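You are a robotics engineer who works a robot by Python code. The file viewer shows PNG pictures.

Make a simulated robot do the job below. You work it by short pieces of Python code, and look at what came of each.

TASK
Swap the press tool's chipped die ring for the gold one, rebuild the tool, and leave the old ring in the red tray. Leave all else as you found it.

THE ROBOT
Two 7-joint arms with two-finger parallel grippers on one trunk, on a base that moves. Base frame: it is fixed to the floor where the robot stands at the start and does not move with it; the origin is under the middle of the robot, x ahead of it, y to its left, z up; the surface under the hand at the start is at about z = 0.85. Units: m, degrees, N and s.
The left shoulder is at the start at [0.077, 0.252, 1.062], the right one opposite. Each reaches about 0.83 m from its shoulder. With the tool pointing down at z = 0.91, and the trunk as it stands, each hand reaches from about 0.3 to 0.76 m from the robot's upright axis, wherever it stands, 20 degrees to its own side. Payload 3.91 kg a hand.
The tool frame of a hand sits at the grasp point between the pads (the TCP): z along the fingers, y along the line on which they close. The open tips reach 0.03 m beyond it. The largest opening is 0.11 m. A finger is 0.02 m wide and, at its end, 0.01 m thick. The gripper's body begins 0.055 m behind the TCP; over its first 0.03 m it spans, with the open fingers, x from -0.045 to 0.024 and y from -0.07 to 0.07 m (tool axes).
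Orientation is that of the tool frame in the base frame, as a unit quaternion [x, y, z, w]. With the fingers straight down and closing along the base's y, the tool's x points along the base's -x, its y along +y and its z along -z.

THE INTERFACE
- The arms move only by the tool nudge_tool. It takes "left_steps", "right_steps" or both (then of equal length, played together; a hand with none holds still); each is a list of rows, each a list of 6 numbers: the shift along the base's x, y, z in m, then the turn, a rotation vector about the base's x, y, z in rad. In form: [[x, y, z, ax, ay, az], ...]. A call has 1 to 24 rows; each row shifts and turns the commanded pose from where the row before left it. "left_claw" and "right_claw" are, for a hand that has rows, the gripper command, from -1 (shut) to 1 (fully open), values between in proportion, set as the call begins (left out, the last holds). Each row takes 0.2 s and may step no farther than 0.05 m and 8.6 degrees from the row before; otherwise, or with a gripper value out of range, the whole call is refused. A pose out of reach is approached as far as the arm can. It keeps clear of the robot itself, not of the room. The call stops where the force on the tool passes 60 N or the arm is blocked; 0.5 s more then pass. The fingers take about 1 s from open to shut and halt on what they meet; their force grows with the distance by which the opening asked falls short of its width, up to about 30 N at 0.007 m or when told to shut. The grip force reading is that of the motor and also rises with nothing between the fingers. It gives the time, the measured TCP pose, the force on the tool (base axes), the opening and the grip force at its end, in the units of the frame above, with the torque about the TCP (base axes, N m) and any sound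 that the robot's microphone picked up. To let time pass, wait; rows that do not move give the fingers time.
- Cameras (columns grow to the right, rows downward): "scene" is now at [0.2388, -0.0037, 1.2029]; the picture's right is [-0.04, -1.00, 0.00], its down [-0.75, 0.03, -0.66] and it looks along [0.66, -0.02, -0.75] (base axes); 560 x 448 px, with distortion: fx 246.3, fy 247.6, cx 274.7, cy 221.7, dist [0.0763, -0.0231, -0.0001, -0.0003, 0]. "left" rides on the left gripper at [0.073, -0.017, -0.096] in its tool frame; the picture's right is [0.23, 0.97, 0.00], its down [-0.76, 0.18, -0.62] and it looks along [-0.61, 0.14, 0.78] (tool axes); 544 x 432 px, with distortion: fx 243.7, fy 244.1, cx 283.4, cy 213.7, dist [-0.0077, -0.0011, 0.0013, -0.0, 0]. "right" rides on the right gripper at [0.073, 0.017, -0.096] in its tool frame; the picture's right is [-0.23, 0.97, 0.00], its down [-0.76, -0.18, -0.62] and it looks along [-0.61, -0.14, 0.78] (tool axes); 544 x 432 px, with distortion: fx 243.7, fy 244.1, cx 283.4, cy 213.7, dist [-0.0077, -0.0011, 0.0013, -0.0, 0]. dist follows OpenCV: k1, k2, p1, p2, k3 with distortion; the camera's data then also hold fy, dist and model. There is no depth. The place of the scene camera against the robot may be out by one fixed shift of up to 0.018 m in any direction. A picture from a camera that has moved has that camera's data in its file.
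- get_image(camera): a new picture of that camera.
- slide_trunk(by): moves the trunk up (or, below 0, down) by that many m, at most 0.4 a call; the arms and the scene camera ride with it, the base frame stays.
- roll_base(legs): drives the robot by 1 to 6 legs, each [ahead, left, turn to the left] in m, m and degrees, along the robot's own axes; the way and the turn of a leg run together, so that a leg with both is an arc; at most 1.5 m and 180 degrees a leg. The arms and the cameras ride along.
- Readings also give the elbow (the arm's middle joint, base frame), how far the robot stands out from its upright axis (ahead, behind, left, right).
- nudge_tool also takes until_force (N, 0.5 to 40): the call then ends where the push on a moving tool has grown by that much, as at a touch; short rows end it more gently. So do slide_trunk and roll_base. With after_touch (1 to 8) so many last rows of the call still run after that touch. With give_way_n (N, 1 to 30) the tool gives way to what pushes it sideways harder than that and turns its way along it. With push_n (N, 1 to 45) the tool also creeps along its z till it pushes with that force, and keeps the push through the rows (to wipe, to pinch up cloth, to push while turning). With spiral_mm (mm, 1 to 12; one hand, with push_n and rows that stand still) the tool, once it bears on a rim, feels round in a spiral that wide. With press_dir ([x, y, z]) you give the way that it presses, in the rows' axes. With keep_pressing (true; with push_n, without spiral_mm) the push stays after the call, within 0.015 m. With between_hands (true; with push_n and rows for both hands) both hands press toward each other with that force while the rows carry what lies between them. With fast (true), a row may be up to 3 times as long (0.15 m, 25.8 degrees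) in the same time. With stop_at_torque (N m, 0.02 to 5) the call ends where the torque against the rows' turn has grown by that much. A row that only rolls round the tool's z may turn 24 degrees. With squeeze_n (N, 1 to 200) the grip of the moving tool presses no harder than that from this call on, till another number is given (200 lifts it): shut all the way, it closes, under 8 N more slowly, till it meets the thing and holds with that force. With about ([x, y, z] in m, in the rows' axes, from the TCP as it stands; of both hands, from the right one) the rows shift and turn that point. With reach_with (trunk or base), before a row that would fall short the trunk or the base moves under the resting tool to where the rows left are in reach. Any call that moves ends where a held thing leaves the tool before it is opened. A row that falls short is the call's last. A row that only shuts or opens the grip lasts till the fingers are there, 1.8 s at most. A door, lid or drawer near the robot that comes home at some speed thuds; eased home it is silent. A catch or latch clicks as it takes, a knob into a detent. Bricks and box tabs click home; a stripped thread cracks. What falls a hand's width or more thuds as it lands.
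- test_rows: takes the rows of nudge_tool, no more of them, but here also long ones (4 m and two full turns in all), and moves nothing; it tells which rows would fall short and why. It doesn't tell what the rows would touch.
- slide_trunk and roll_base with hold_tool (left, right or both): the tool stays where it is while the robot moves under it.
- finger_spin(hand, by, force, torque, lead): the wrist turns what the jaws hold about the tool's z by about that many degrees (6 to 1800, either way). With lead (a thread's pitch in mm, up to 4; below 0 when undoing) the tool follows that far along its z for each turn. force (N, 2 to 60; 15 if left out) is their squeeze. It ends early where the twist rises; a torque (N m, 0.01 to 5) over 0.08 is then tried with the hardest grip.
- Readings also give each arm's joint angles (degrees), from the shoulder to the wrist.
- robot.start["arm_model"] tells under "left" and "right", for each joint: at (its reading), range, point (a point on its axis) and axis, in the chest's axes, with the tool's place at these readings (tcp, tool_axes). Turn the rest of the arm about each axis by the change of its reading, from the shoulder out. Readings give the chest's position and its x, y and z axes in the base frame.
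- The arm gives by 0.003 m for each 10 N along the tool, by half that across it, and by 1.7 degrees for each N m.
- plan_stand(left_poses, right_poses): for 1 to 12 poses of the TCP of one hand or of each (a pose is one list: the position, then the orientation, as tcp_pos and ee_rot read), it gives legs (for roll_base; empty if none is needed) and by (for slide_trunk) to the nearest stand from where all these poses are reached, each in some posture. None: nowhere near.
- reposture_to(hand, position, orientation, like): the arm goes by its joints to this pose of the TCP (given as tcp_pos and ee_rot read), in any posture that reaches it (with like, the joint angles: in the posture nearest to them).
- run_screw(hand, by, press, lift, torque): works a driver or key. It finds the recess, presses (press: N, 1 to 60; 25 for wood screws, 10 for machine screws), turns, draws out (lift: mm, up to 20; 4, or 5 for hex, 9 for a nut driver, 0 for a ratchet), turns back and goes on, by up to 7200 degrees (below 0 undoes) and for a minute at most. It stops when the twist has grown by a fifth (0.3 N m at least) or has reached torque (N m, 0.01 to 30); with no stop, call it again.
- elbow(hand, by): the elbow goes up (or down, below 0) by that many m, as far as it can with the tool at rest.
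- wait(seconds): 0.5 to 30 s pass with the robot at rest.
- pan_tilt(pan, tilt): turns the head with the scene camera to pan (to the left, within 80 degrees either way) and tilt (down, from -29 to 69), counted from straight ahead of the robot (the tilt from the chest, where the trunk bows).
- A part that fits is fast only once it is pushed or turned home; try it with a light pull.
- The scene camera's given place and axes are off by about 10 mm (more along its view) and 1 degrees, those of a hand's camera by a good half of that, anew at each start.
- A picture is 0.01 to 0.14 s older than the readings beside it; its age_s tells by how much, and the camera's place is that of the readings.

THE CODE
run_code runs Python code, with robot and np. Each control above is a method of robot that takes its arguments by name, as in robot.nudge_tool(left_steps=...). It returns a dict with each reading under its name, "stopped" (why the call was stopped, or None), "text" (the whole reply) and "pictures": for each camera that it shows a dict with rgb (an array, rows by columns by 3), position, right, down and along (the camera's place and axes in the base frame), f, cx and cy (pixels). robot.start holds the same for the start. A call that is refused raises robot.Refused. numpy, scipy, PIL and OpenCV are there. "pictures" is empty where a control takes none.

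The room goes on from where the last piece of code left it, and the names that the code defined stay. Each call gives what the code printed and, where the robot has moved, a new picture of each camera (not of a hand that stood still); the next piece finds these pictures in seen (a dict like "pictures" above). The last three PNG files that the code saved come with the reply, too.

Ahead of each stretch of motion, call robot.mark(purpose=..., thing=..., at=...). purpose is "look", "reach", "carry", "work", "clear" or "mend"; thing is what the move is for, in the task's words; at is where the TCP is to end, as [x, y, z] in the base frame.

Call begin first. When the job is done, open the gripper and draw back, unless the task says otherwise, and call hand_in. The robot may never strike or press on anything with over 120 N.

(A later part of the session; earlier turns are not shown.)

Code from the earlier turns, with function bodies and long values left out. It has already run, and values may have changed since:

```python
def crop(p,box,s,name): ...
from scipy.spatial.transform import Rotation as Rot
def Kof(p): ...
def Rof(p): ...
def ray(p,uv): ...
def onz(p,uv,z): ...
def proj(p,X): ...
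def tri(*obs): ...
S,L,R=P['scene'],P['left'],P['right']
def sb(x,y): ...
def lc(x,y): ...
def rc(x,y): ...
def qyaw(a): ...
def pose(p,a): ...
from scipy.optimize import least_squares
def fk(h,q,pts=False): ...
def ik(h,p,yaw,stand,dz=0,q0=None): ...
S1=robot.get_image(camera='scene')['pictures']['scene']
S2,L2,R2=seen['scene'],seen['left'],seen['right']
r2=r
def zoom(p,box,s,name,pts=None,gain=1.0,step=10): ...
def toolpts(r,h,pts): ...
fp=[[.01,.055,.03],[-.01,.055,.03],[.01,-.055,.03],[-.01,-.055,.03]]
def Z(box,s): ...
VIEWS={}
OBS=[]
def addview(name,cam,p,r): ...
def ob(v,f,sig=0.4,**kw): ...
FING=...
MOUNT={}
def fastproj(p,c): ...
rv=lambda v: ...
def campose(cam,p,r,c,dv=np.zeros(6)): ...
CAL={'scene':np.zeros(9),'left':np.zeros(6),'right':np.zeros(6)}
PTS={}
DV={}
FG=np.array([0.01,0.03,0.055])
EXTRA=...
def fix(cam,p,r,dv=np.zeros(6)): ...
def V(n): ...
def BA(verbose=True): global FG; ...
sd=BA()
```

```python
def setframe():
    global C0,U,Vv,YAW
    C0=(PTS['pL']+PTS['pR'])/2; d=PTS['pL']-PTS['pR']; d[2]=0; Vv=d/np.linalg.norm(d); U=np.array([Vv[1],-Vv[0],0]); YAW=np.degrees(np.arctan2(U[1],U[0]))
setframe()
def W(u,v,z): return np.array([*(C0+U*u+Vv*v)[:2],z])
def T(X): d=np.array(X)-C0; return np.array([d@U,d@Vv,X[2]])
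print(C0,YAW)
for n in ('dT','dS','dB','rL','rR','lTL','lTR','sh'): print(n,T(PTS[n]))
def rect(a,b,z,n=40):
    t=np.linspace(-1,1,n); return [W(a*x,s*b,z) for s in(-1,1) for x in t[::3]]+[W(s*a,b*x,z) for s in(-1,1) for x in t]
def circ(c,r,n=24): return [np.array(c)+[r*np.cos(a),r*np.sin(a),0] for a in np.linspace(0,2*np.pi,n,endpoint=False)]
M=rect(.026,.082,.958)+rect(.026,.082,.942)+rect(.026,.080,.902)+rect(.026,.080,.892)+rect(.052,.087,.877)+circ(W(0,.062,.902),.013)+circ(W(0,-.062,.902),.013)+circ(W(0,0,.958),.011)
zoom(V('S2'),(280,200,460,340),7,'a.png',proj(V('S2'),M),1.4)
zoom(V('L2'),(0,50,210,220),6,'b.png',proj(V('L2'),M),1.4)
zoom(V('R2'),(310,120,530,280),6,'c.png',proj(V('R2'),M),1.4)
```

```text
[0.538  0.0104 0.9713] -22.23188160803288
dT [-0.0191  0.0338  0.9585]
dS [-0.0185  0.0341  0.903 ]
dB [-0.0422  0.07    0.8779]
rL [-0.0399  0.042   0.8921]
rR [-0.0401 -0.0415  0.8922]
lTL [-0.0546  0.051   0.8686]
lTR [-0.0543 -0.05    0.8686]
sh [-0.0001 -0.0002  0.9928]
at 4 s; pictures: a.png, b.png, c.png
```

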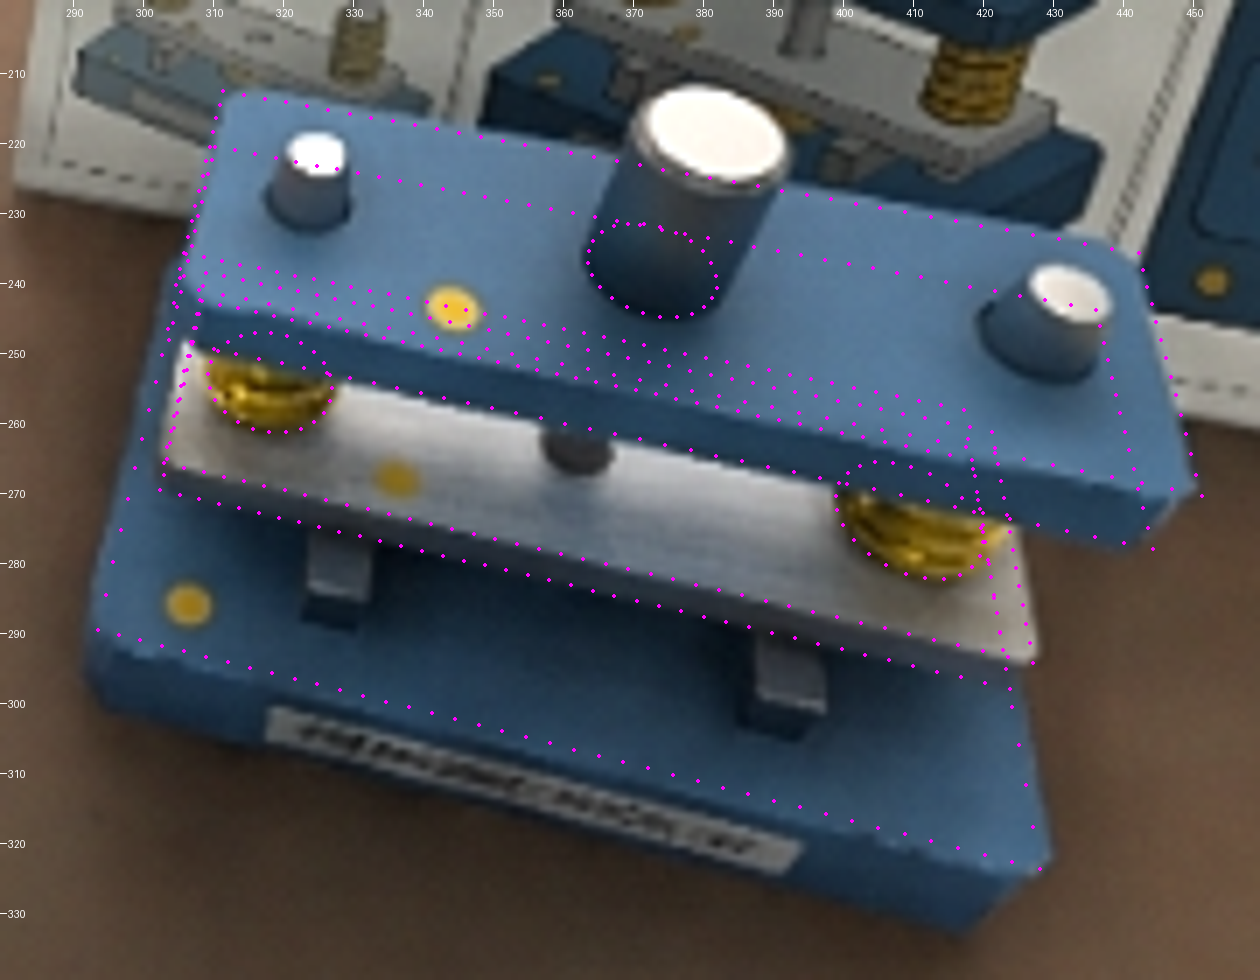

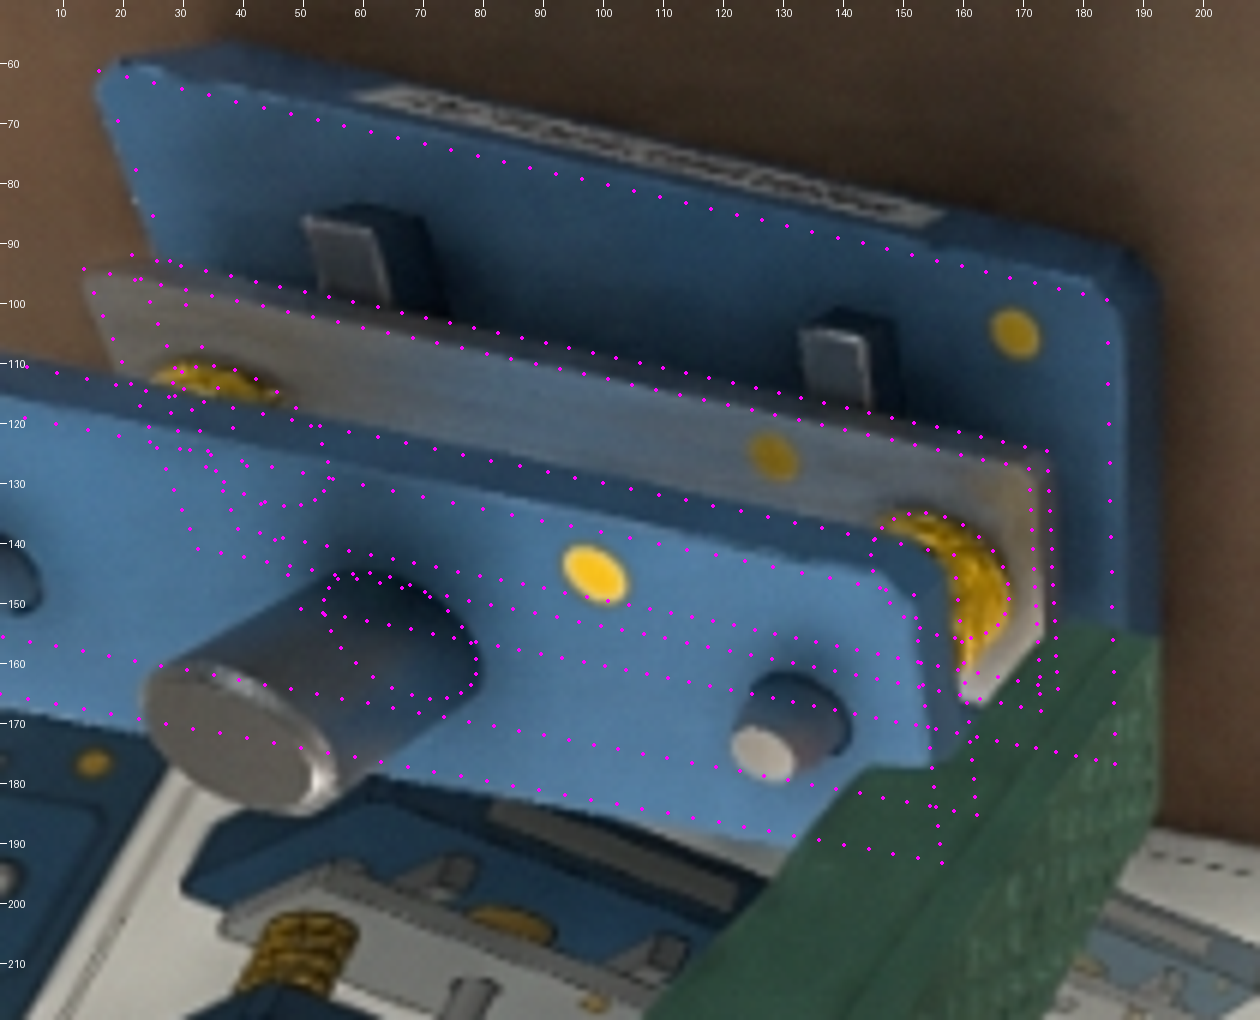

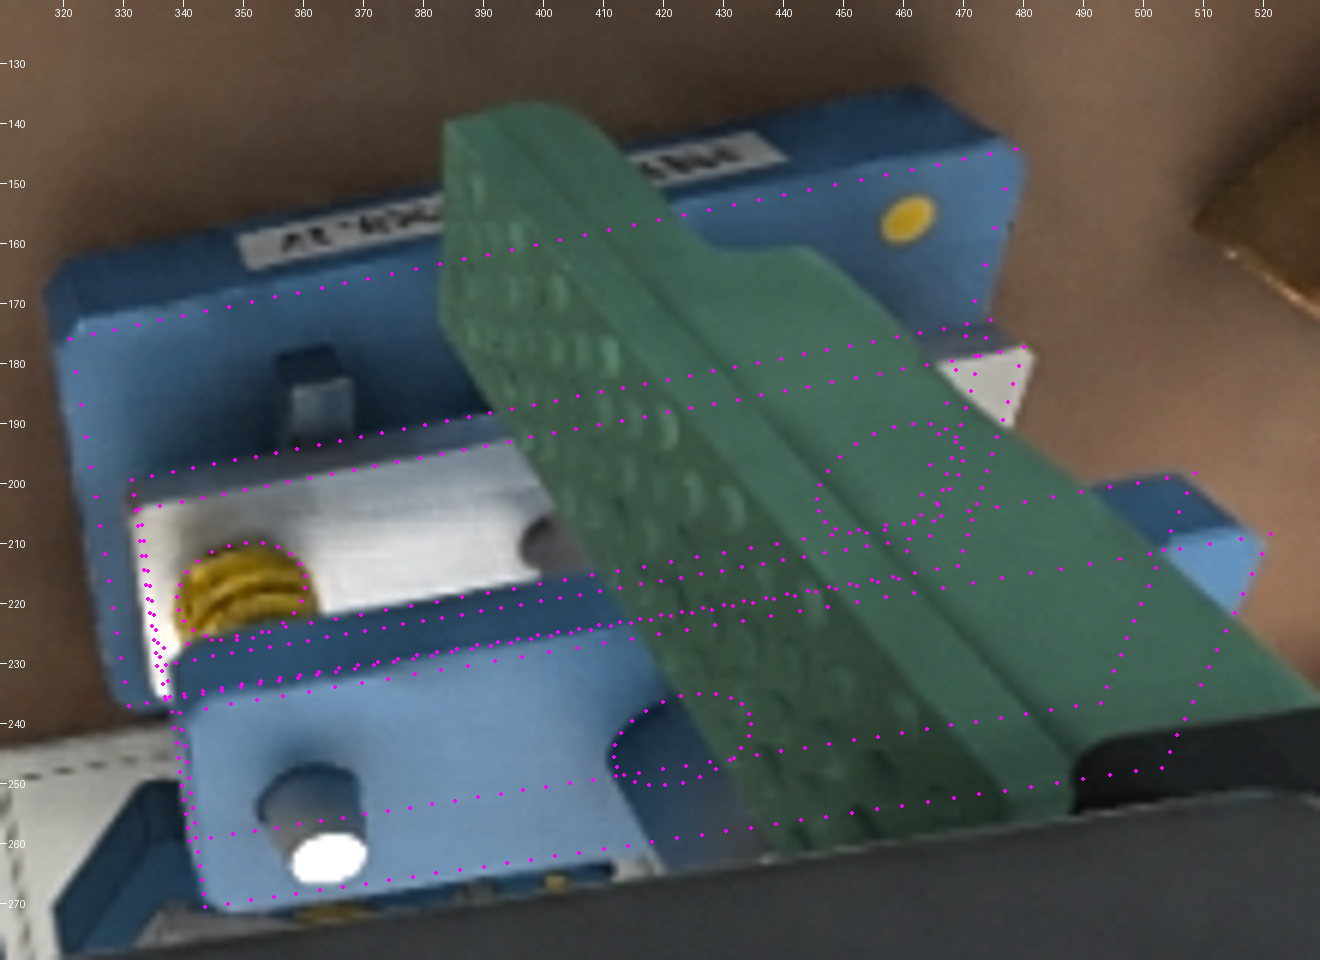

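```python
CMD={h:[np.array(r2[h+'_tcp_pos']),Rot.from_quat(r2[h+'_ee_rot'])] for h in('left','right')}
LAST=r2
def claw(w): return float(np.clip(2*w/0.11-1,-1,1))
def RY(a): return Rot.from_quat(qyaw(a))
def curve(p0,wps,rad):
    P_=[np.array(p0)]+[np.array(w,float) for w in wps]; out=[P_[0]]
    for i in range(1,len(P_)-1):
        a,b,c=P_[i-1],P_[i],P_[i+1]; la,lc_=np.linalg.norm(b-a),np.linalg.norm(c-b)
        k=min(rad,la*(.5 if i>1 else .95),lc_*(.5 if i<len(P_)-2 else .95)); s=b+(a-b)/la*k; e=b+(c-b)/lc_*k
        out+=[(1-t)**2*s+2*t*(1-t)*b+t*t*e for t in np.linspace(0,1,12)]
    out.append(P_[-1]); out=np.array(out); d=np.r_[0,np.cumsum(np.linalg.norm(np.diff(out,axis=0),axis=1))]
    return out,d
def plan(h,wps,yaw=None,step=0.03,rad=0.025,n=None,turn=(0,1),ease=True):
    p0,R0=CMD[h]; pts,d=curve(p0,wps,rad)
    R1=R0 if yaw is None else (yaw if isinstance(yaw,Rot) else RY(yaw)); w=(R1*R0.inv()).as_rotvec()
    def mk(n):
        wt=np.ones(n)
        if ease and n>=4: wt[0]=wt[-1]=.45; wt[1]=wt[-2]=.85
        s=np.r_[0,np.cumsum(wt)]/wt.sum()
        X=np.stack([np.interp(s*d[-1],d,pts[:,k]) for k in range(3)],1) if d[-1]>1e-9 else np.tile(p0,(n+1,1))
        a=np.clip((s-turn[0])/(turn[1]-turn[0]),0,1)
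        return np.c_[np.diff(X,axis=0),np.outer(np.diff(a),w)]
    if n: return mk(n)
    for n in range(1,25):
        rows=mk(n)
        if np.linalg.norm(rows[:,:3],axis=1).max()<=step and np.linalg.norm(rows[:,3:],axis=1).max()<=np.radians(8.3): break
    return rows
def yawof(q):
    Rm=(q if isinstance(q,Rot) else Rot.from_quat(q))*RY(0).inv(); e=Rm.as_euler('zyx',degrees=True); return e
def rep(r,hs=('left','right')):
    for h in hs:
        p=np.array(r[h+'_tcp_pos'])
        print(h,'tcp',p,'uvz',T(p),'err mm',((p-CMD[h][0])*1e3).round(1),'rot err',np.degrees((Rot.from_quat(r[h+'_ee_rot'])*CMD[h][1].inv()).as_rotvec()).round(2),'F',r[h+'_ft_force'],'Tq',r[h+'_torque'],'w',r[h+'_grip_width'],r[h+'_grip_force'],'q',r[h+'_joint angles'])
    print('stopped:',r['stopped'],'| clock',r['clock'],'| base',r['robot x, y, heading'],'chest',r['chest position'],[l for l in r['text'].split('\n') if not l.startswith(('left_','right_','clock','trunk','robot x','stands','chest','head'))])
def go(left=None,right=None,**kw):
    global LAST
    n=max(len(x) for x in (left,right) if x is not None); a={}
    for h,rows in(('left',left),('right',right)):
        if rows is not None:
            rows=np.array(rows,float); rows=np.r_[rows,np.zeros((n-len(rows),6))]; a[h+'_steps']=rows.tolist()
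    r=robot.nudge_tool(**a,**kw); LAST=r
    for h in('left','right'):
        if h+'_steps' in a:
            for row in a[h+'_steps']:
                CMD[h]=[CMD[h][0]+row[:3],Rot.from_rotvec(row[3:])*CMD[h][1]]
    hs=[h for h in('left','right') if h+'_steps' in a]
    rep(r,hs)
    if r['stopped'] or 'push_n' in kw or 'give_way_n' in kw:
        for h in hs: CMD[h]=[np.array(r[h+'_tcp_pos']),Rot.from_quat(r[h+'_ee_rot'])]
    return r
def still(n): return np.zeros((n,6))
lr=plan('left',[W(0,0,1.04)],YAW+90); rr=plan('right',[W(-0.04,-0.25,1.03)],YAW-90,n=len(lr))
print(len(lr),robot.test_rows(left_steps=lr.tolist(),right_steps=rr.tolist())['text'])
```

```text
13 every row is in reach
at 4 s; pictures: scene
```

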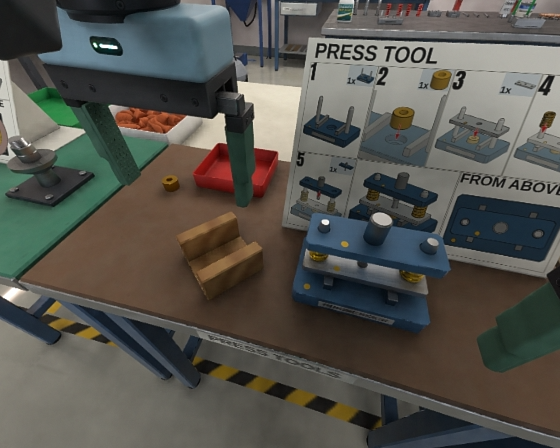

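```python
robot.mark(purpose="reach",thing="top plate of the press tool",at=W(0,0,0.972).tolist())
r3=go(lr,rr,left_claw=claw(0.076),right_claw=claw(0.05))
def pics(tag,cams=('scene','left','right')):
    out={}
    for c in cams:
        rr_=robot.get_image(camera=c); p=rr_['pictures'][c]; addview(c[0].upper()+tag,c,p,LAST); out[c]=p
    return out
pics('3',('left',))
M=rect(.026,.082,.958)+circ(PTS['pL'],.0045,12)+circ(PTS['pR'],.0045,12)+circ(PTS['sh'],.0095)
print(proj(V('L3'),[PTS[k] for k in('pL','pR','sh','dT','dB')]))
zoom(V('L3'),(140,0,420,280),4,'a.png',proj(V('L3'),M),1.3)
```

```text
left tcp [0.5386 0.01   1.0393] uvz [ 0.0007 -0.0002  1.0393] err mm [ 0.6 -0.4 -0.7] rot err [-0.16  0.03 -0.04] F [0.7, -0.7, 0.3] Tq [0.01, 0.02, 0.01] w 0.0761 0.1 q [146.5, 5.5, -91.8, 83.8, -66.0, 93.1, -11.4]
right tcp [ 0.4064 -0.2048  1.0296] uvz [-0.0404 -0.249   1.0296] err mm [ 0.   1.1 -0.4] rot err [-0.22  0.13  0.22] F [-0.7, 0.7, -0.2] Tq [0.01, -0.02, 0.03] w 0.0502 0.1 q [137.2, 60.2, -79.3, 116.5, -72.1, 107.8, -30.6]
stopped: None | clock 7.2 | base [0.1216, 0.2261, -22.4] chest [0.1751, 0.2034, 1.0737] ["left joints allow a turn about the tool's z of: [160.0, -200.0]", "right joints allow a turn about the tool's z of: [210.0, -140.0]"]
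[[268.7217 222.1893]
 [308.6636  68.2263]
 [284.9185 174.8626]
 [296.6945 192.9686]
 [304.233  184.2603]]
at 7 s; pictures: scene, right, left, a.png
```

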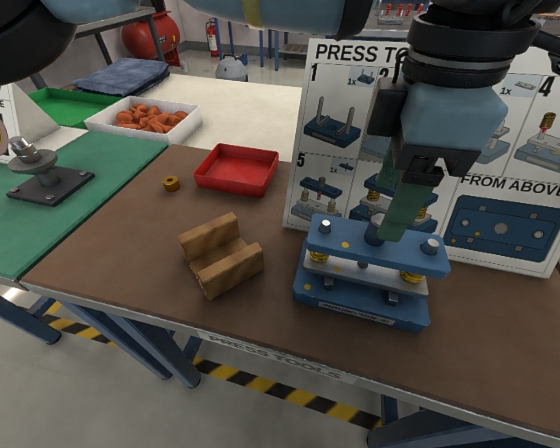

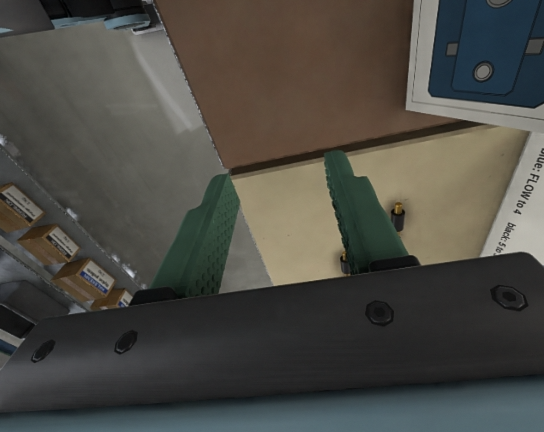

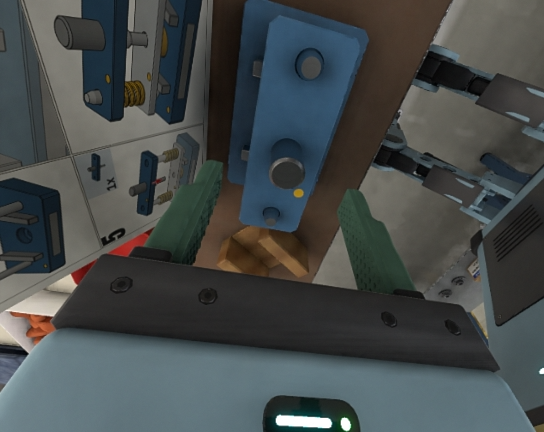

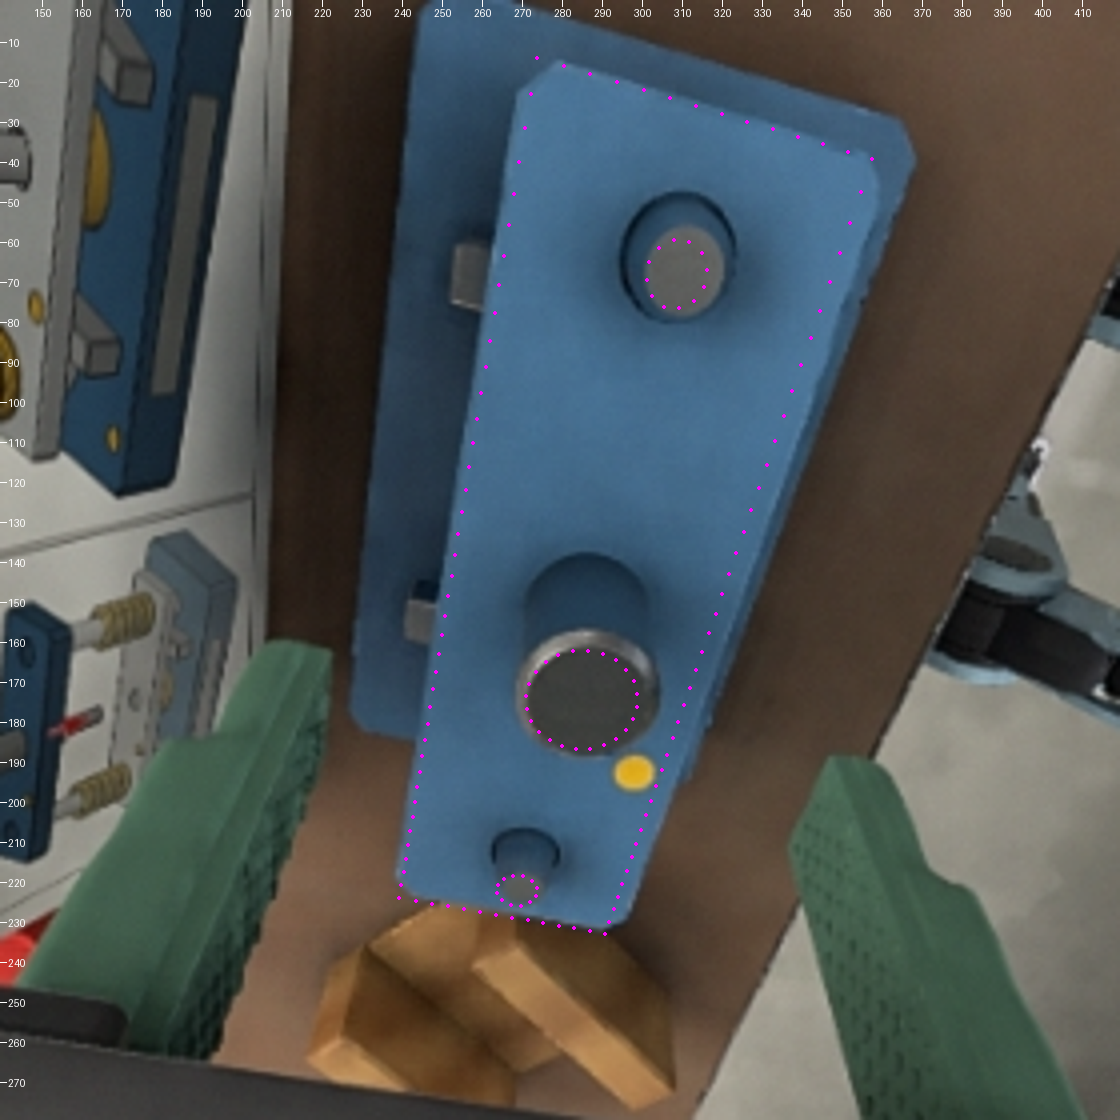

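```python
ob('L3',Z((140,0),4),pR=(684,272),pL=(518,890),sh=(587,698),dT=(634,773))
pics('3',('right','scene'))
ob('R3',lambda x,y:(x,y),1.0,bBR=(405.5,110))
OBS[:]=[o for o in OBS if not(o[1]=='tc' and o[0]=='S0')]
sd=BA(); setframe(); print(C0,YAW,np.linalg.norm(PTS['pL']-PTS['pR']))
for n in ('pL','pR','dT','dS','dB','sh','w1','wb','gold'): print(n,PTS[n],T(PTS[n]),(sd[n]*1e3).round(1))
M=rect(.027,.082,PTS['dT'][2])+circ(PTS['pL'],.0055,12)+circ(PTS['pR'],.0055,12)+circ(PTS['sh'],.0095)
zoom(V('L3'),(220,0,400,250),5,'a.png',proj(V('L3'),M),1.3)
print(T(CMD['left'][0]),yawof(CMD['left'][1]))
```

```text
S0 rms 0.42 [] [-0.2 -0.   0.1 -0.6 -0.   0.5]
S1 rms 0.28 [] [ 0.4 -1.4 -0.  -0.8 -0.7 -1.6]
S2 rms 0.46 [] [ 0.1  0.3 -0.   1.8  0.4  0.8]
L0 rms 0.55 [] [-0.3  0.4  0.6  0.8 -0.3 -0.9]
L2 rms 0.32 [] [-0.2 -0.2 -0.2  0.1  0.3 -1. ]
R0 rms 0.75 [] [ 0.5 -0.1  0.2 -0.2 -0.4  0.1]
R2 rms 0.39 [] [-0.2 -0.1 -0.  -0.2  0.4 -0.4]
L3 rms 0.16 [] [ 0.1  0.1  0.  -0.  -0.   0.5]
R3 rms 0.3 [] [ 0.1  0.1 -0.   0.2 -0.3  0.2]
left fingers [[0.1, -0.2], [0.2, -0.4], [0.1, 0.2], [-0.2, 0.4]]
right fingers [[-0.0, -0.3], [-0.0, 0.4], [0.1, 0.3], [0.0, -0.3]]
{'scene': array([ 0.0039,  0.0017,  0.0025, -0.0047,  0.0101,  0.0139,  0.0005,
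        0.0005, -0.0031]), 'left': array([ 0.0072, -0.0029, -0.0034,  0.0016, -0.0031, -0.0008]), 'right': array([-0.0078,  0.0019,  0.0092,  0.0011,  0.0006,  0.0016])} [0.0094 0.0293 0.0553]
[0.5372 0.0102 0.9712] -22.519276341808798 0.12402481190630661
pL [0.561  0.0675 0.9711] [0.     0.062  0.9711] [0.5 0.5 2.1]
pR [ 0.5135 -0.0471  0.9712] [-0.     -0.062   0.9712] [0.5 0.5 2.1]
dT [0.5323 0.0488 0.9585] [-0.0194  0.0338  0.9585] [0.5 0.5 2.1]
dS [0.533  0.0488 0.9028] [-0.0187  0.034   0.9028] [0.7 0.6 2.2]
dB [0.5246 0.0911 0.8777] [-0.0426  0.0699  0.8777] [0.7 0.6 2.3]
sh [0.5371 0.01   0.9926] [-0.0001 -0.0003  0.9926] [0.5 0.5 2.1]
w1 [0.5362 0.2357 0.9004] [-0.0873  0.2079  0.9004] [1.  1.  2.5]
wb [0.5358 0.2361 0.852 ] [-0.0878  0.2081  0.852 ] [1.2 1.1 2.8]
gold [0.8079 0.3275 0.8804] [0.1285 0.3968 0.8804] [12.7  4.3 10.5]
[0.0006 0.0005 1.04  ] [67.7681  0.     -0.    ]
at 7 s; pictures: a.png
```

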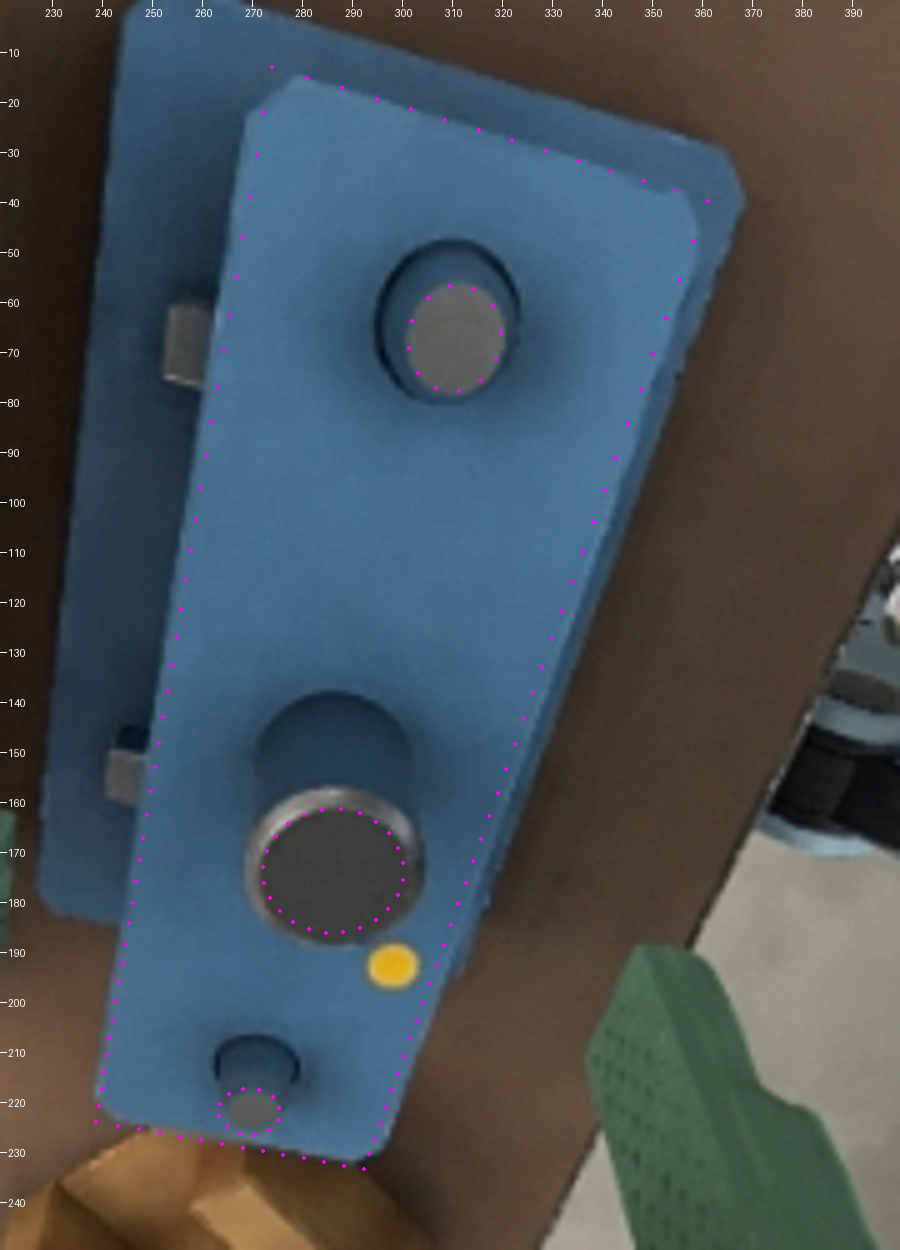

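```python
robot.mark(purpose="reach",thing="top plate of the press tool",at=W(0,0,0.967).tolist())
r=go(plan('left',[W(0,0,0.967)],YAW+90,step=0.02))
r=go(still(3),left_claw=-1)
pics('4',('left',))
TOP_GRIP=[CMD['left'][0].copy(),CMD['left'][1]]
M=rect(.028,.082,PTS['dT'][2])+circ(PTS['pL'],.0055,12)+circ(PTS['pR'],.0055,12)+circ(PTS['sh'],.0095)
zoom(V('L4'),(160,0,440,300),4,'a.png',proj(V('L4'),M),1.3)
```

```text
left tcp [0.5367 0.0097 0.9664] uvz [-0.0003 -0.0007  0.9664] err mm [-0.5 -0.5 -0.6] rot err [-0.16  0.03  0.09] F [-0.8, 0.6, 0.2] Tq [0.02, -0.01, 0.02] w 0.0761 0.1 q [140.4, 6.4, -95.7, 89.7, -71.8, 86.6, -8.2]
stopped: None | clock 8.8 | base [0.1216, 0.226, -22.4] chest [0.1751, 0.2033, 1.0736] ["left joints allow a turn about the tool's z of: [160.0, -200.0]"]
left tcp [0.5371 0.0097 0.9664] uvz [ 0.0001 -0.0005  0.9664] err mm [-0.1 -0.5 -0.6] rot err [-0.16  0.03  0.09] F [-0.1, 0.2, -0.2] Tq [-0.02, -0.01, -0.03] w 0.0577 29.9 q [140.4, 6.4, -95.7, 89.6, -71.8, 86.6, -8.3]
stopped: None | clock 9.7 | base [0.1216, 0.226, -22.4] chest [0.1751, 0.2033, 1.0737] ["left joints allow a turn about the tool's z of: [160.0, -200.0]"]
at 10 s; pictures: scene, left, a.png
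```

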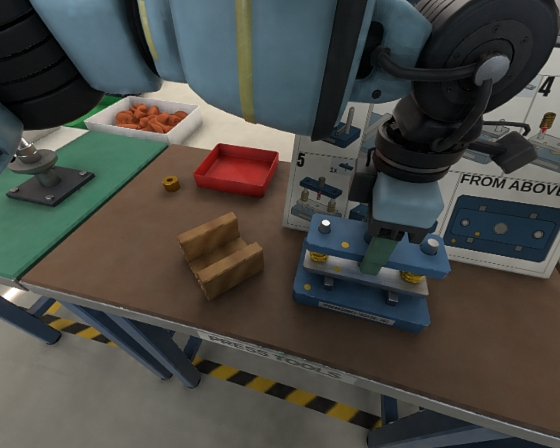

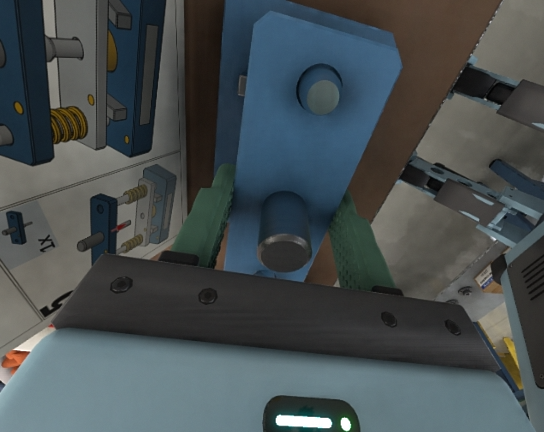

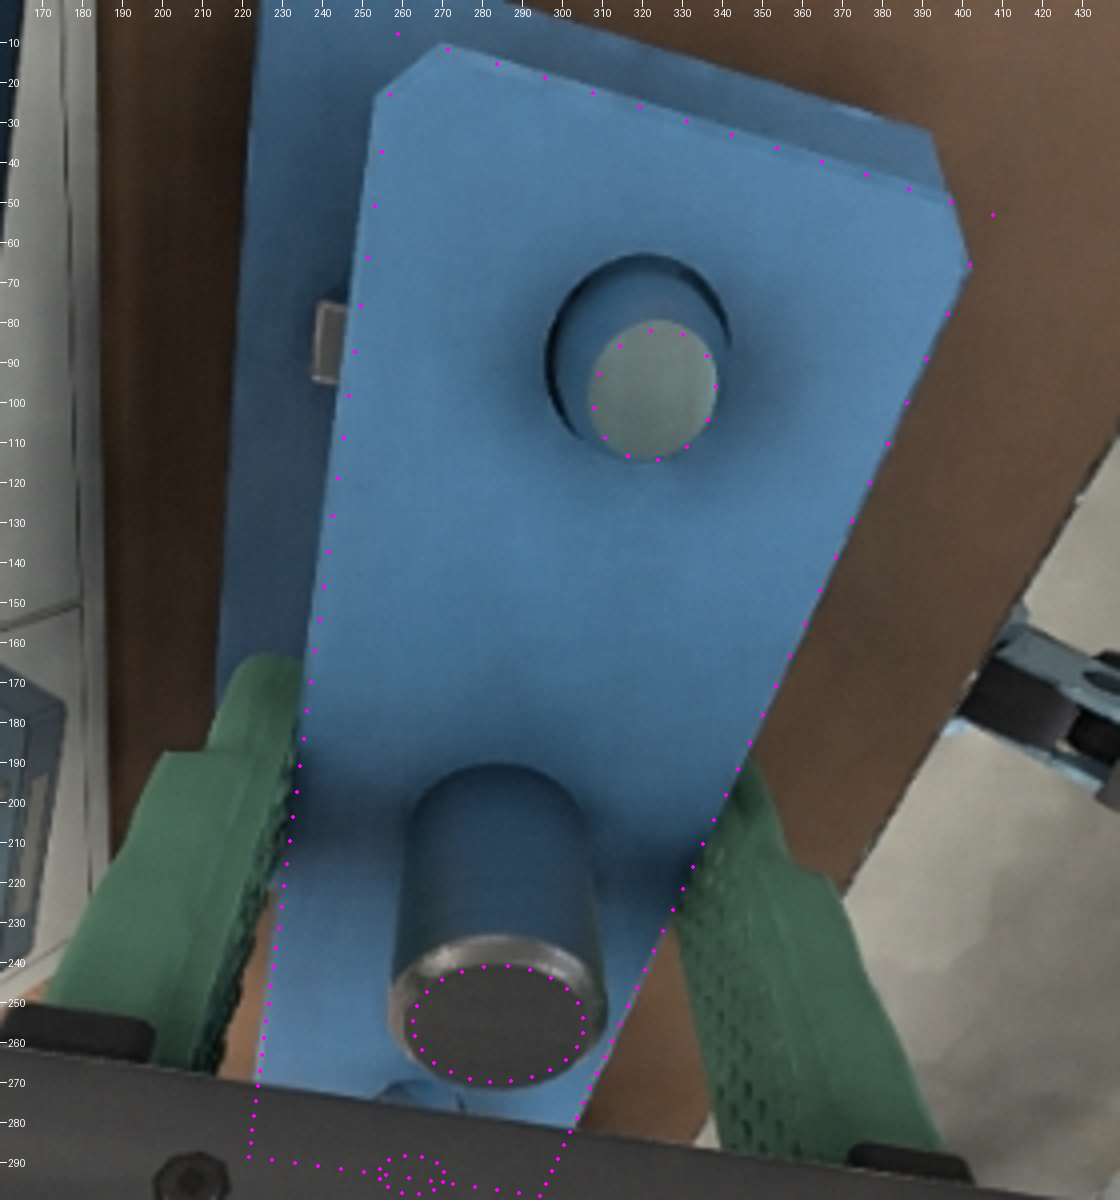

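```python
ob('L4',Z((160,0),4),pR=(653,389),sh=(499,1024))
robot.mark(purpose="carry",thing="top plate, off the pillars",at=W(0,0,1.012).tolist())
r=go(plan('left',[TOP_GRIP[0]+[0,0,0.045]],step=0.01),until_force=25)
pics('5',('left','scene'))
zoom(V('S5'),(280,160,470,340),6,'a.png',None,1.4)
```

```text
left tcp [0.5368 0.0096 1.0121] uvz [-0.0002 -0.0007  1.0121] err mm [-0.4 -0.6  0.1] rot err [-0.06  0.1   0.09] F [-0.1, -0.3, -14.0] Tq [0.01, 0.03, 0.0] w 0.0577 29.7 q [143.9, 6.0, -92.9, 86.5, -68.3, 90.8, -9.9]
stopped: None | clock 12.7 | base [0.1216, 0.226, -22.4] chest [0.1765, 0.2034, 1.0752] ["left joints allow a turn about the tool's z of: [160.0, -200.0]"]
at 13 s; pictures: scene, left, a.png
```

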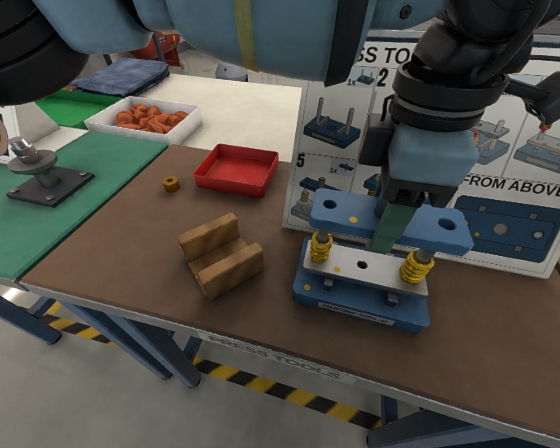

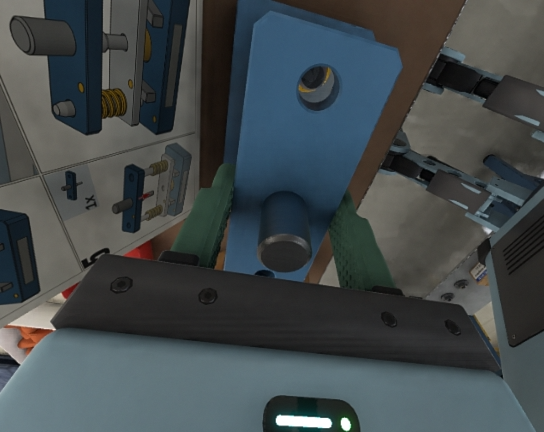

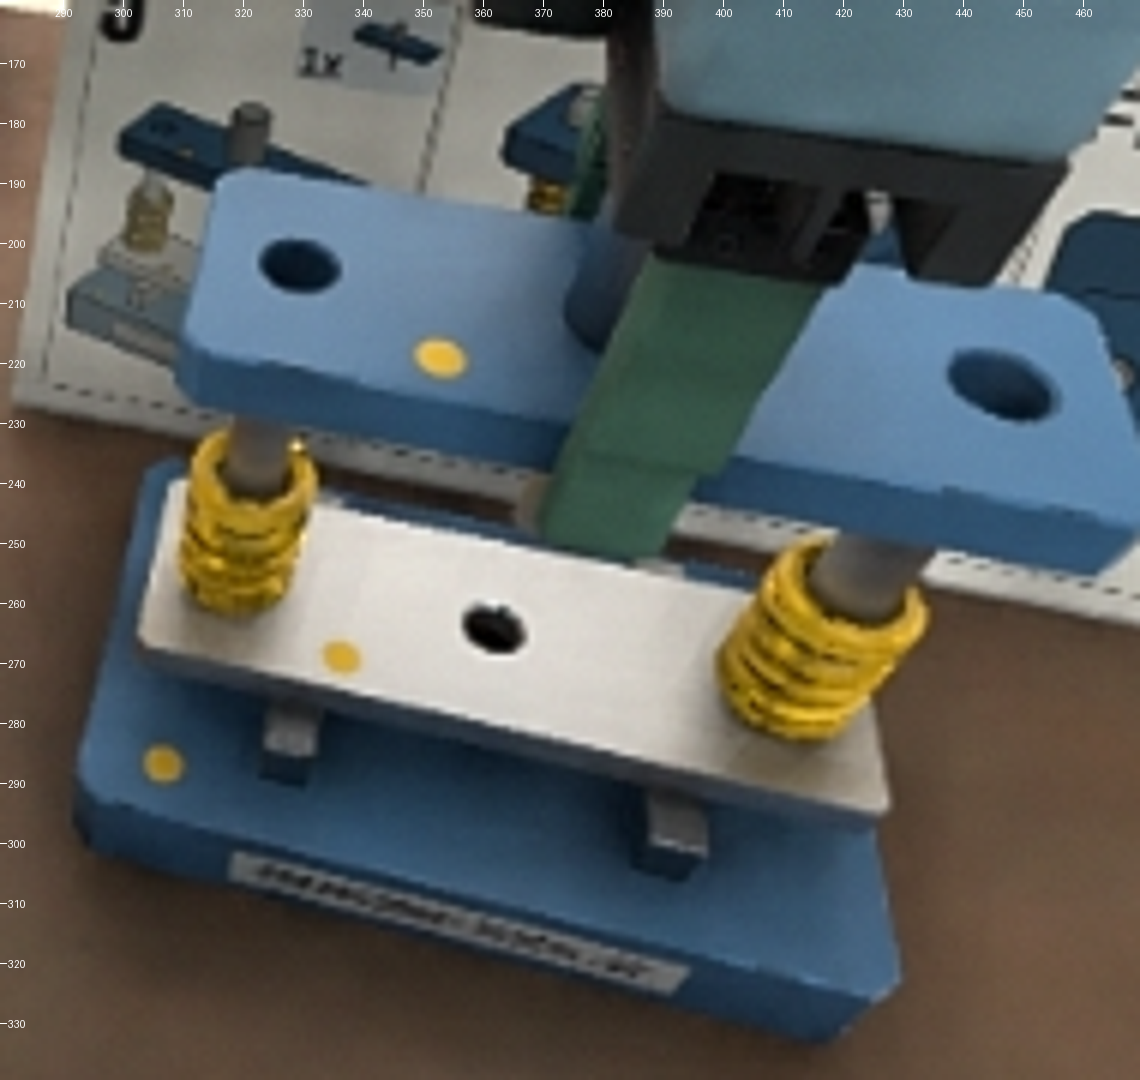

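```python
sd=BA(False); setframe(); print(C0,YAW,PTS['dT'])
RC=np.mean([PTS['w%d'%i] for i in range(1,9)],0)
d=(PTS['w8']-PTS['w1'])+(PTS['w7']-PTS['w2']); e=(PTS['w1']-PTS['w2'])+(PTS['w8']-PTS['w7'])
RYAW=(np.degrees(np.arctan2(d[1],d[0]))+np.degrees(np.arctan2(e[1],e[0]))-90)/2
print(RC,RYAW)
o,dd=ray(V('S5'),Z((280,160),6)(535,522)); t=((C0-o)[:2]@dd[:2])/(dd[:2]@dd[:2]); print('punch tip',o+t*dd)
robot.mark(purpose="carry",thing="top plate, to the wooden rest",at=[RC[0],RC[1],0.926])
p=CMD['left'][0]
rows=plan('left',[[p[0],p[1],1.068],[RC[0],RC[1],1.06],[RC[0],RC[1],0.945]],RYAW,step=0.025,rad=0.035,turn=(0.15,0.7))
print(len(rows),robot.test_rows(left_steps=rows.tolist())['text'])
r=go(rows)
pics('6',('left','scene'))
zoom(V('S6'),(130,150,330,330),6,'a.png',None,1.4)
```

```text
[0.5373 0.0101 0.9708] -22.485054037439546 [0.5323 0.0487 0.9582]
[0.6045 0.2161 0.9   ] 27.46276789336642
punch tip [0.5374 0.0102 0.9427]
16 every row is in reach
left tcp [0.6032 0.2176 0.9464] uvz [-0.0185  0.2169  0.9464] err mm [-1.3  1.5  1.4] rot err [-0.03  0.11 -0.03] F [0.4, 0.0, -13.5] Tq [0.0, -0.01, -0.03] w 0.0577 30.2 q [134.5, 43.8, -90.8, 116.8, -78.7, 92.8, -56.9]
stopped: None | clock 16.3 | base [0.1216, 0.226, -22.4] chest [0.1768, 0.2039, 1.0712] ["left joints allow a turn about the tool's z of: [110.0, -230.0]"]
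at 16 s; pictures: scene, left, a.png
```

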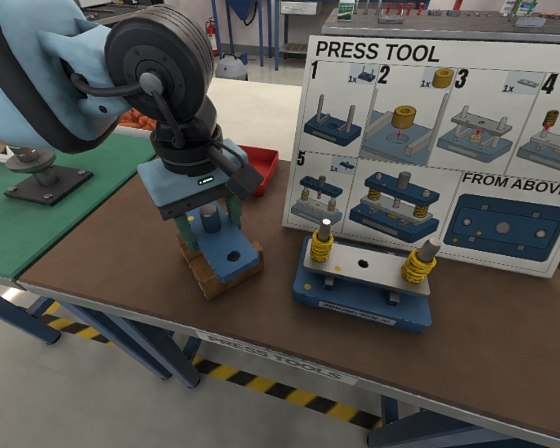

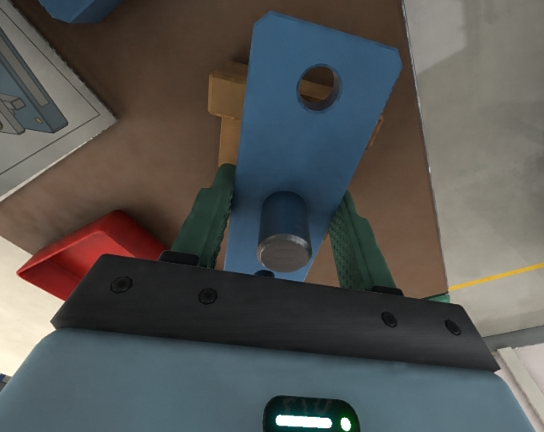

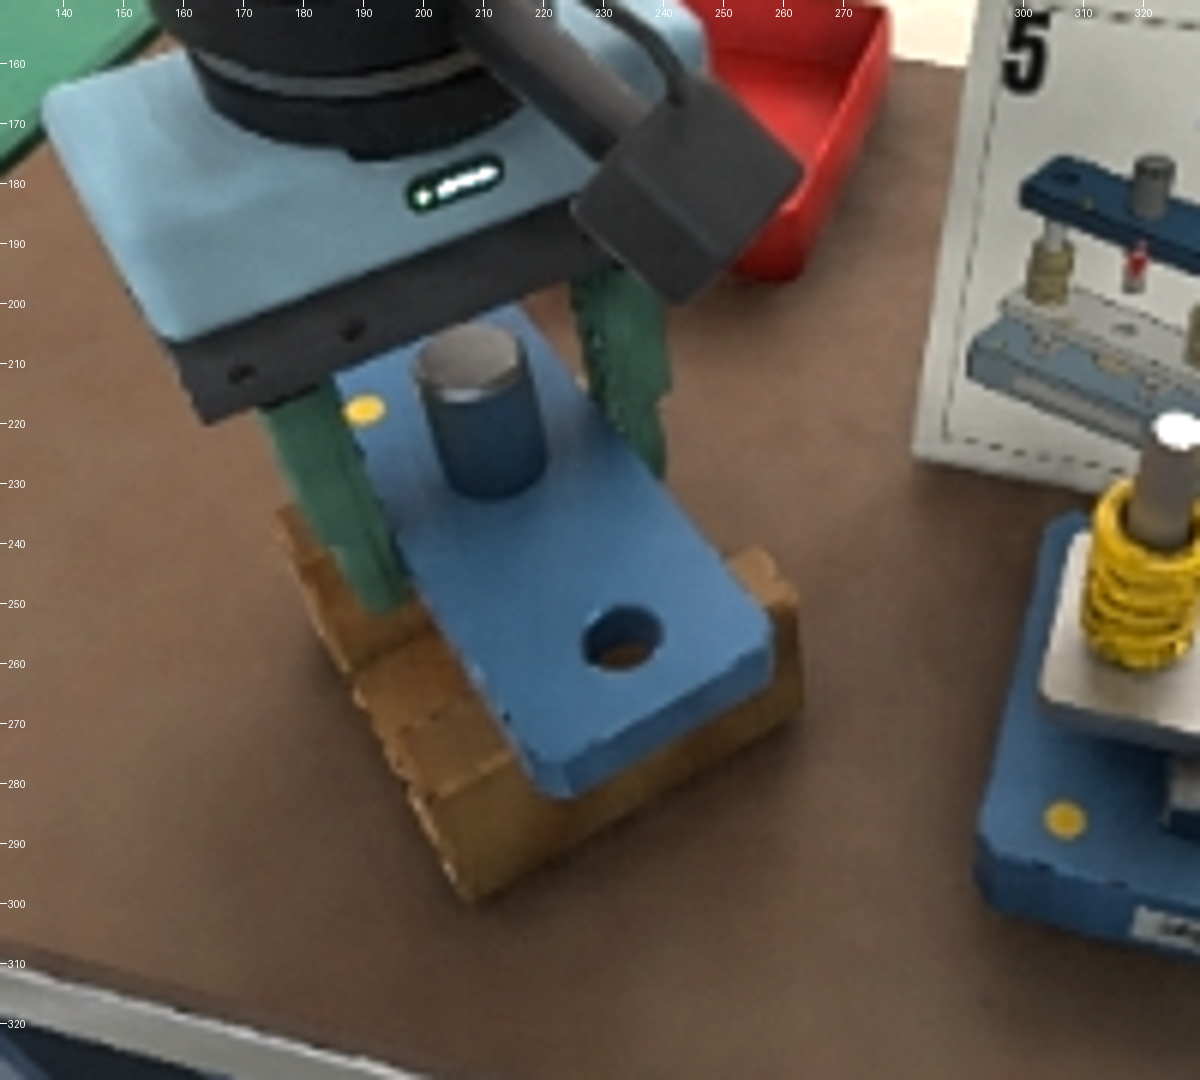

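```python
r=go(plan('left',[CMD['left'][0]-[0,0,0.025]],step=0.004),until_force=9)
print(r['text'])
```

```text
left tcp [0.6049 0.2165 0.9246] uvz [-0.0165  0.2166  0.9246] err mm [0.4 0.4 4.6] rot err [-0.03  0.11 -0.03] F [-0.5, 0.3, -10.1] Tq [-0.05, -0.01, -0.01] w 0.0577 30.0 q [132.2, 43.7, -91.7, 117.0, -81.3, 91.3, -56.9]
stopped: stopped in row 8 (left hand): the force on the tool changed by as much as was asked; the commanded pose now lies on the row's line, as far along as the tool got | clock 18.5 | base [0.1216, 0.226, -22.4] chest [0.1765, 0.2038, 1.0712] ["left joints allow a turn about the tool's z of: [110.0, -230.0]", "stopped in row 8 (left hand): the force on the tool changed by as much as was asked; the commanded pose now lies on the row's line, as far along as the tool got"]
clock: 18.5
left_tcp_pos: [0.6049, 0.2165, 0.9246]
left_ee_rot: [-0.237, 0.971, 0.0, -0.001]
left_ft_force: [-0.5, 0.3, -10.1]
left_torque: [-0.05, -0.01, -0.01]
left_grip_width: 0.0577
left_grip_force: 30.0
left_joint angles: [132.2, 43.7, -91.7, 117.0, -81.3, 91.3, -56.9]
left_elbow: [0.6097, 0.5246, 1.106]
right_tcp_pos: [0.408, -0.2051, 1.0279]
right_ee_rot: [0.829, 0.559, -0.003, 0.0]
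right_ft_force: [-0.4, -0.7, -0.6]
right_torque: [-0.01, 0.02, -0.01]
right_grip_width: 0.0502
right_grip_force: 0.0
right_joint angles: [139.5, 60.3, -81.4, 116.3, -71.3, 107.2, -30.9]
right_elbow: [0.1577, -0.3594, 1.12]
left joints allow a turn about the tool's z of: [110.0, -230.0]
trunk travel left (down, up): [-0.323, 0.191]
robot x, y, heading: [0.1216, 0.226, -22.4]
stands out: [0.51, 0.312, 0.525, 0.596]
chest position: [0.1765, 0.2038, 1.0712]
chest axes: [[0.7806, -0.3219, -0.5357], [0.3812, 0.9245, -0.0002], [0.4953, -0.204, 0.8444]]
head pan, tilt: [16.0, 46.1]
stopped in row 8 (left hand): the force on the tool changed by as much as was asked; the commanded pose now lies on the row's line, as far along as the tool got
at 19 s; pictures: scene, left
```

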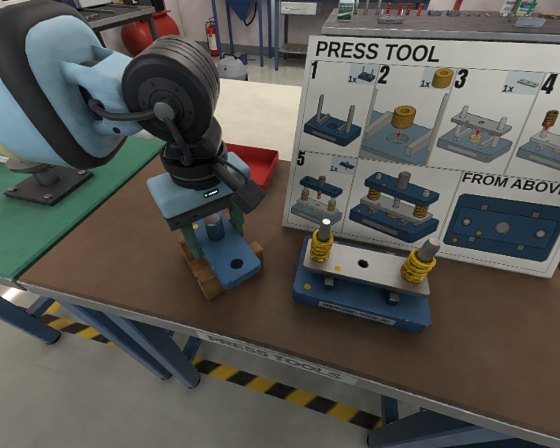

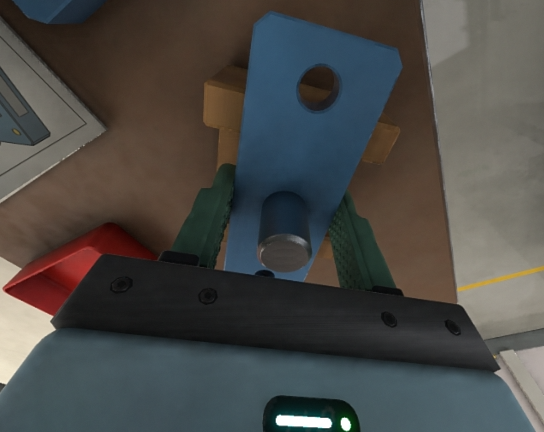

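```python
REST_GRIP=[np.array([RC[0],RC[1],0.9246]),RY(RYAW)]
CMD['left']=[REST_GRIP[0].copy(),REST_GRIP[1]]
robot.mark(purpose="clear",thing="top plate on the wooden rest",at=[RC[0],RC[1],1.0])
r=go(still(2),left_claw=claw(0.074))
pics('7',('left',))
robot.mark(purpose="reach",thing="left spring",at=W(0,0.062,0.944).tolist())
rows=plan('left',[[RC[0],RC[1],1.02],W(0,0.062,1.02)],YAW+90,step=0.028,rad=0.025,turn=(0.3,1))
r=go(rows)
pics('8',('left','scene'))
M=rect(.028,.080,PTS['dS'][2])+circ(PTS['pL'],.0055,12)+circ(PTS['pR'],.0055,12)+circ(W(0,.062,.942),.013)
zoom(V('L8'),(180,0,400,240),5,'a.png',proj(V('L8'),M),1.2)
```

```text
left tcp [0.605  0.2168 0.9246] uvz [-0.0165  0.2169  0.9246] err mm [0.5 0.7 0. ] rot err [-0.03  0.11 -0.03] F [0.2, -0.3, 0.2] Tq [0.0, 0.01, 0.01] w 0.074 0.0 q [131.9, 43.8, -91.7, 117.0, -81.5, 91.3, -57.0]
stopped: None | clock 19.9 | base [0.1216, 0.226, -22.4] chest [0.1751, 0.2037, 1.0715] ["left joints allow a turn about the tool's z of: [110.0, -230.0]"]
left tcp [0.5609 0.0676 1.0195] uvz [-0.0002  0.0622  1.0195] err mm [-0.1  0.2 -0.5] rot err [ 0.1  -0.35  0.06] F [0.7, -0.2, 0.2] Tq [0.0, 0.0, 0.02] w 0.074 0.1 q [143.2, 16.0, -90.0, 94.6, -69.7, 94.3, -10.7]
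stopped: None | clock 22.5 | base [0.1216, 0.226, -22.4] chest [0.1752, 0.2039, 1.0715] ["left joints allow a turn about the tool's z of: [160.0, -200.0]"]
at 23 s; pictures: scene, left, a.png
```

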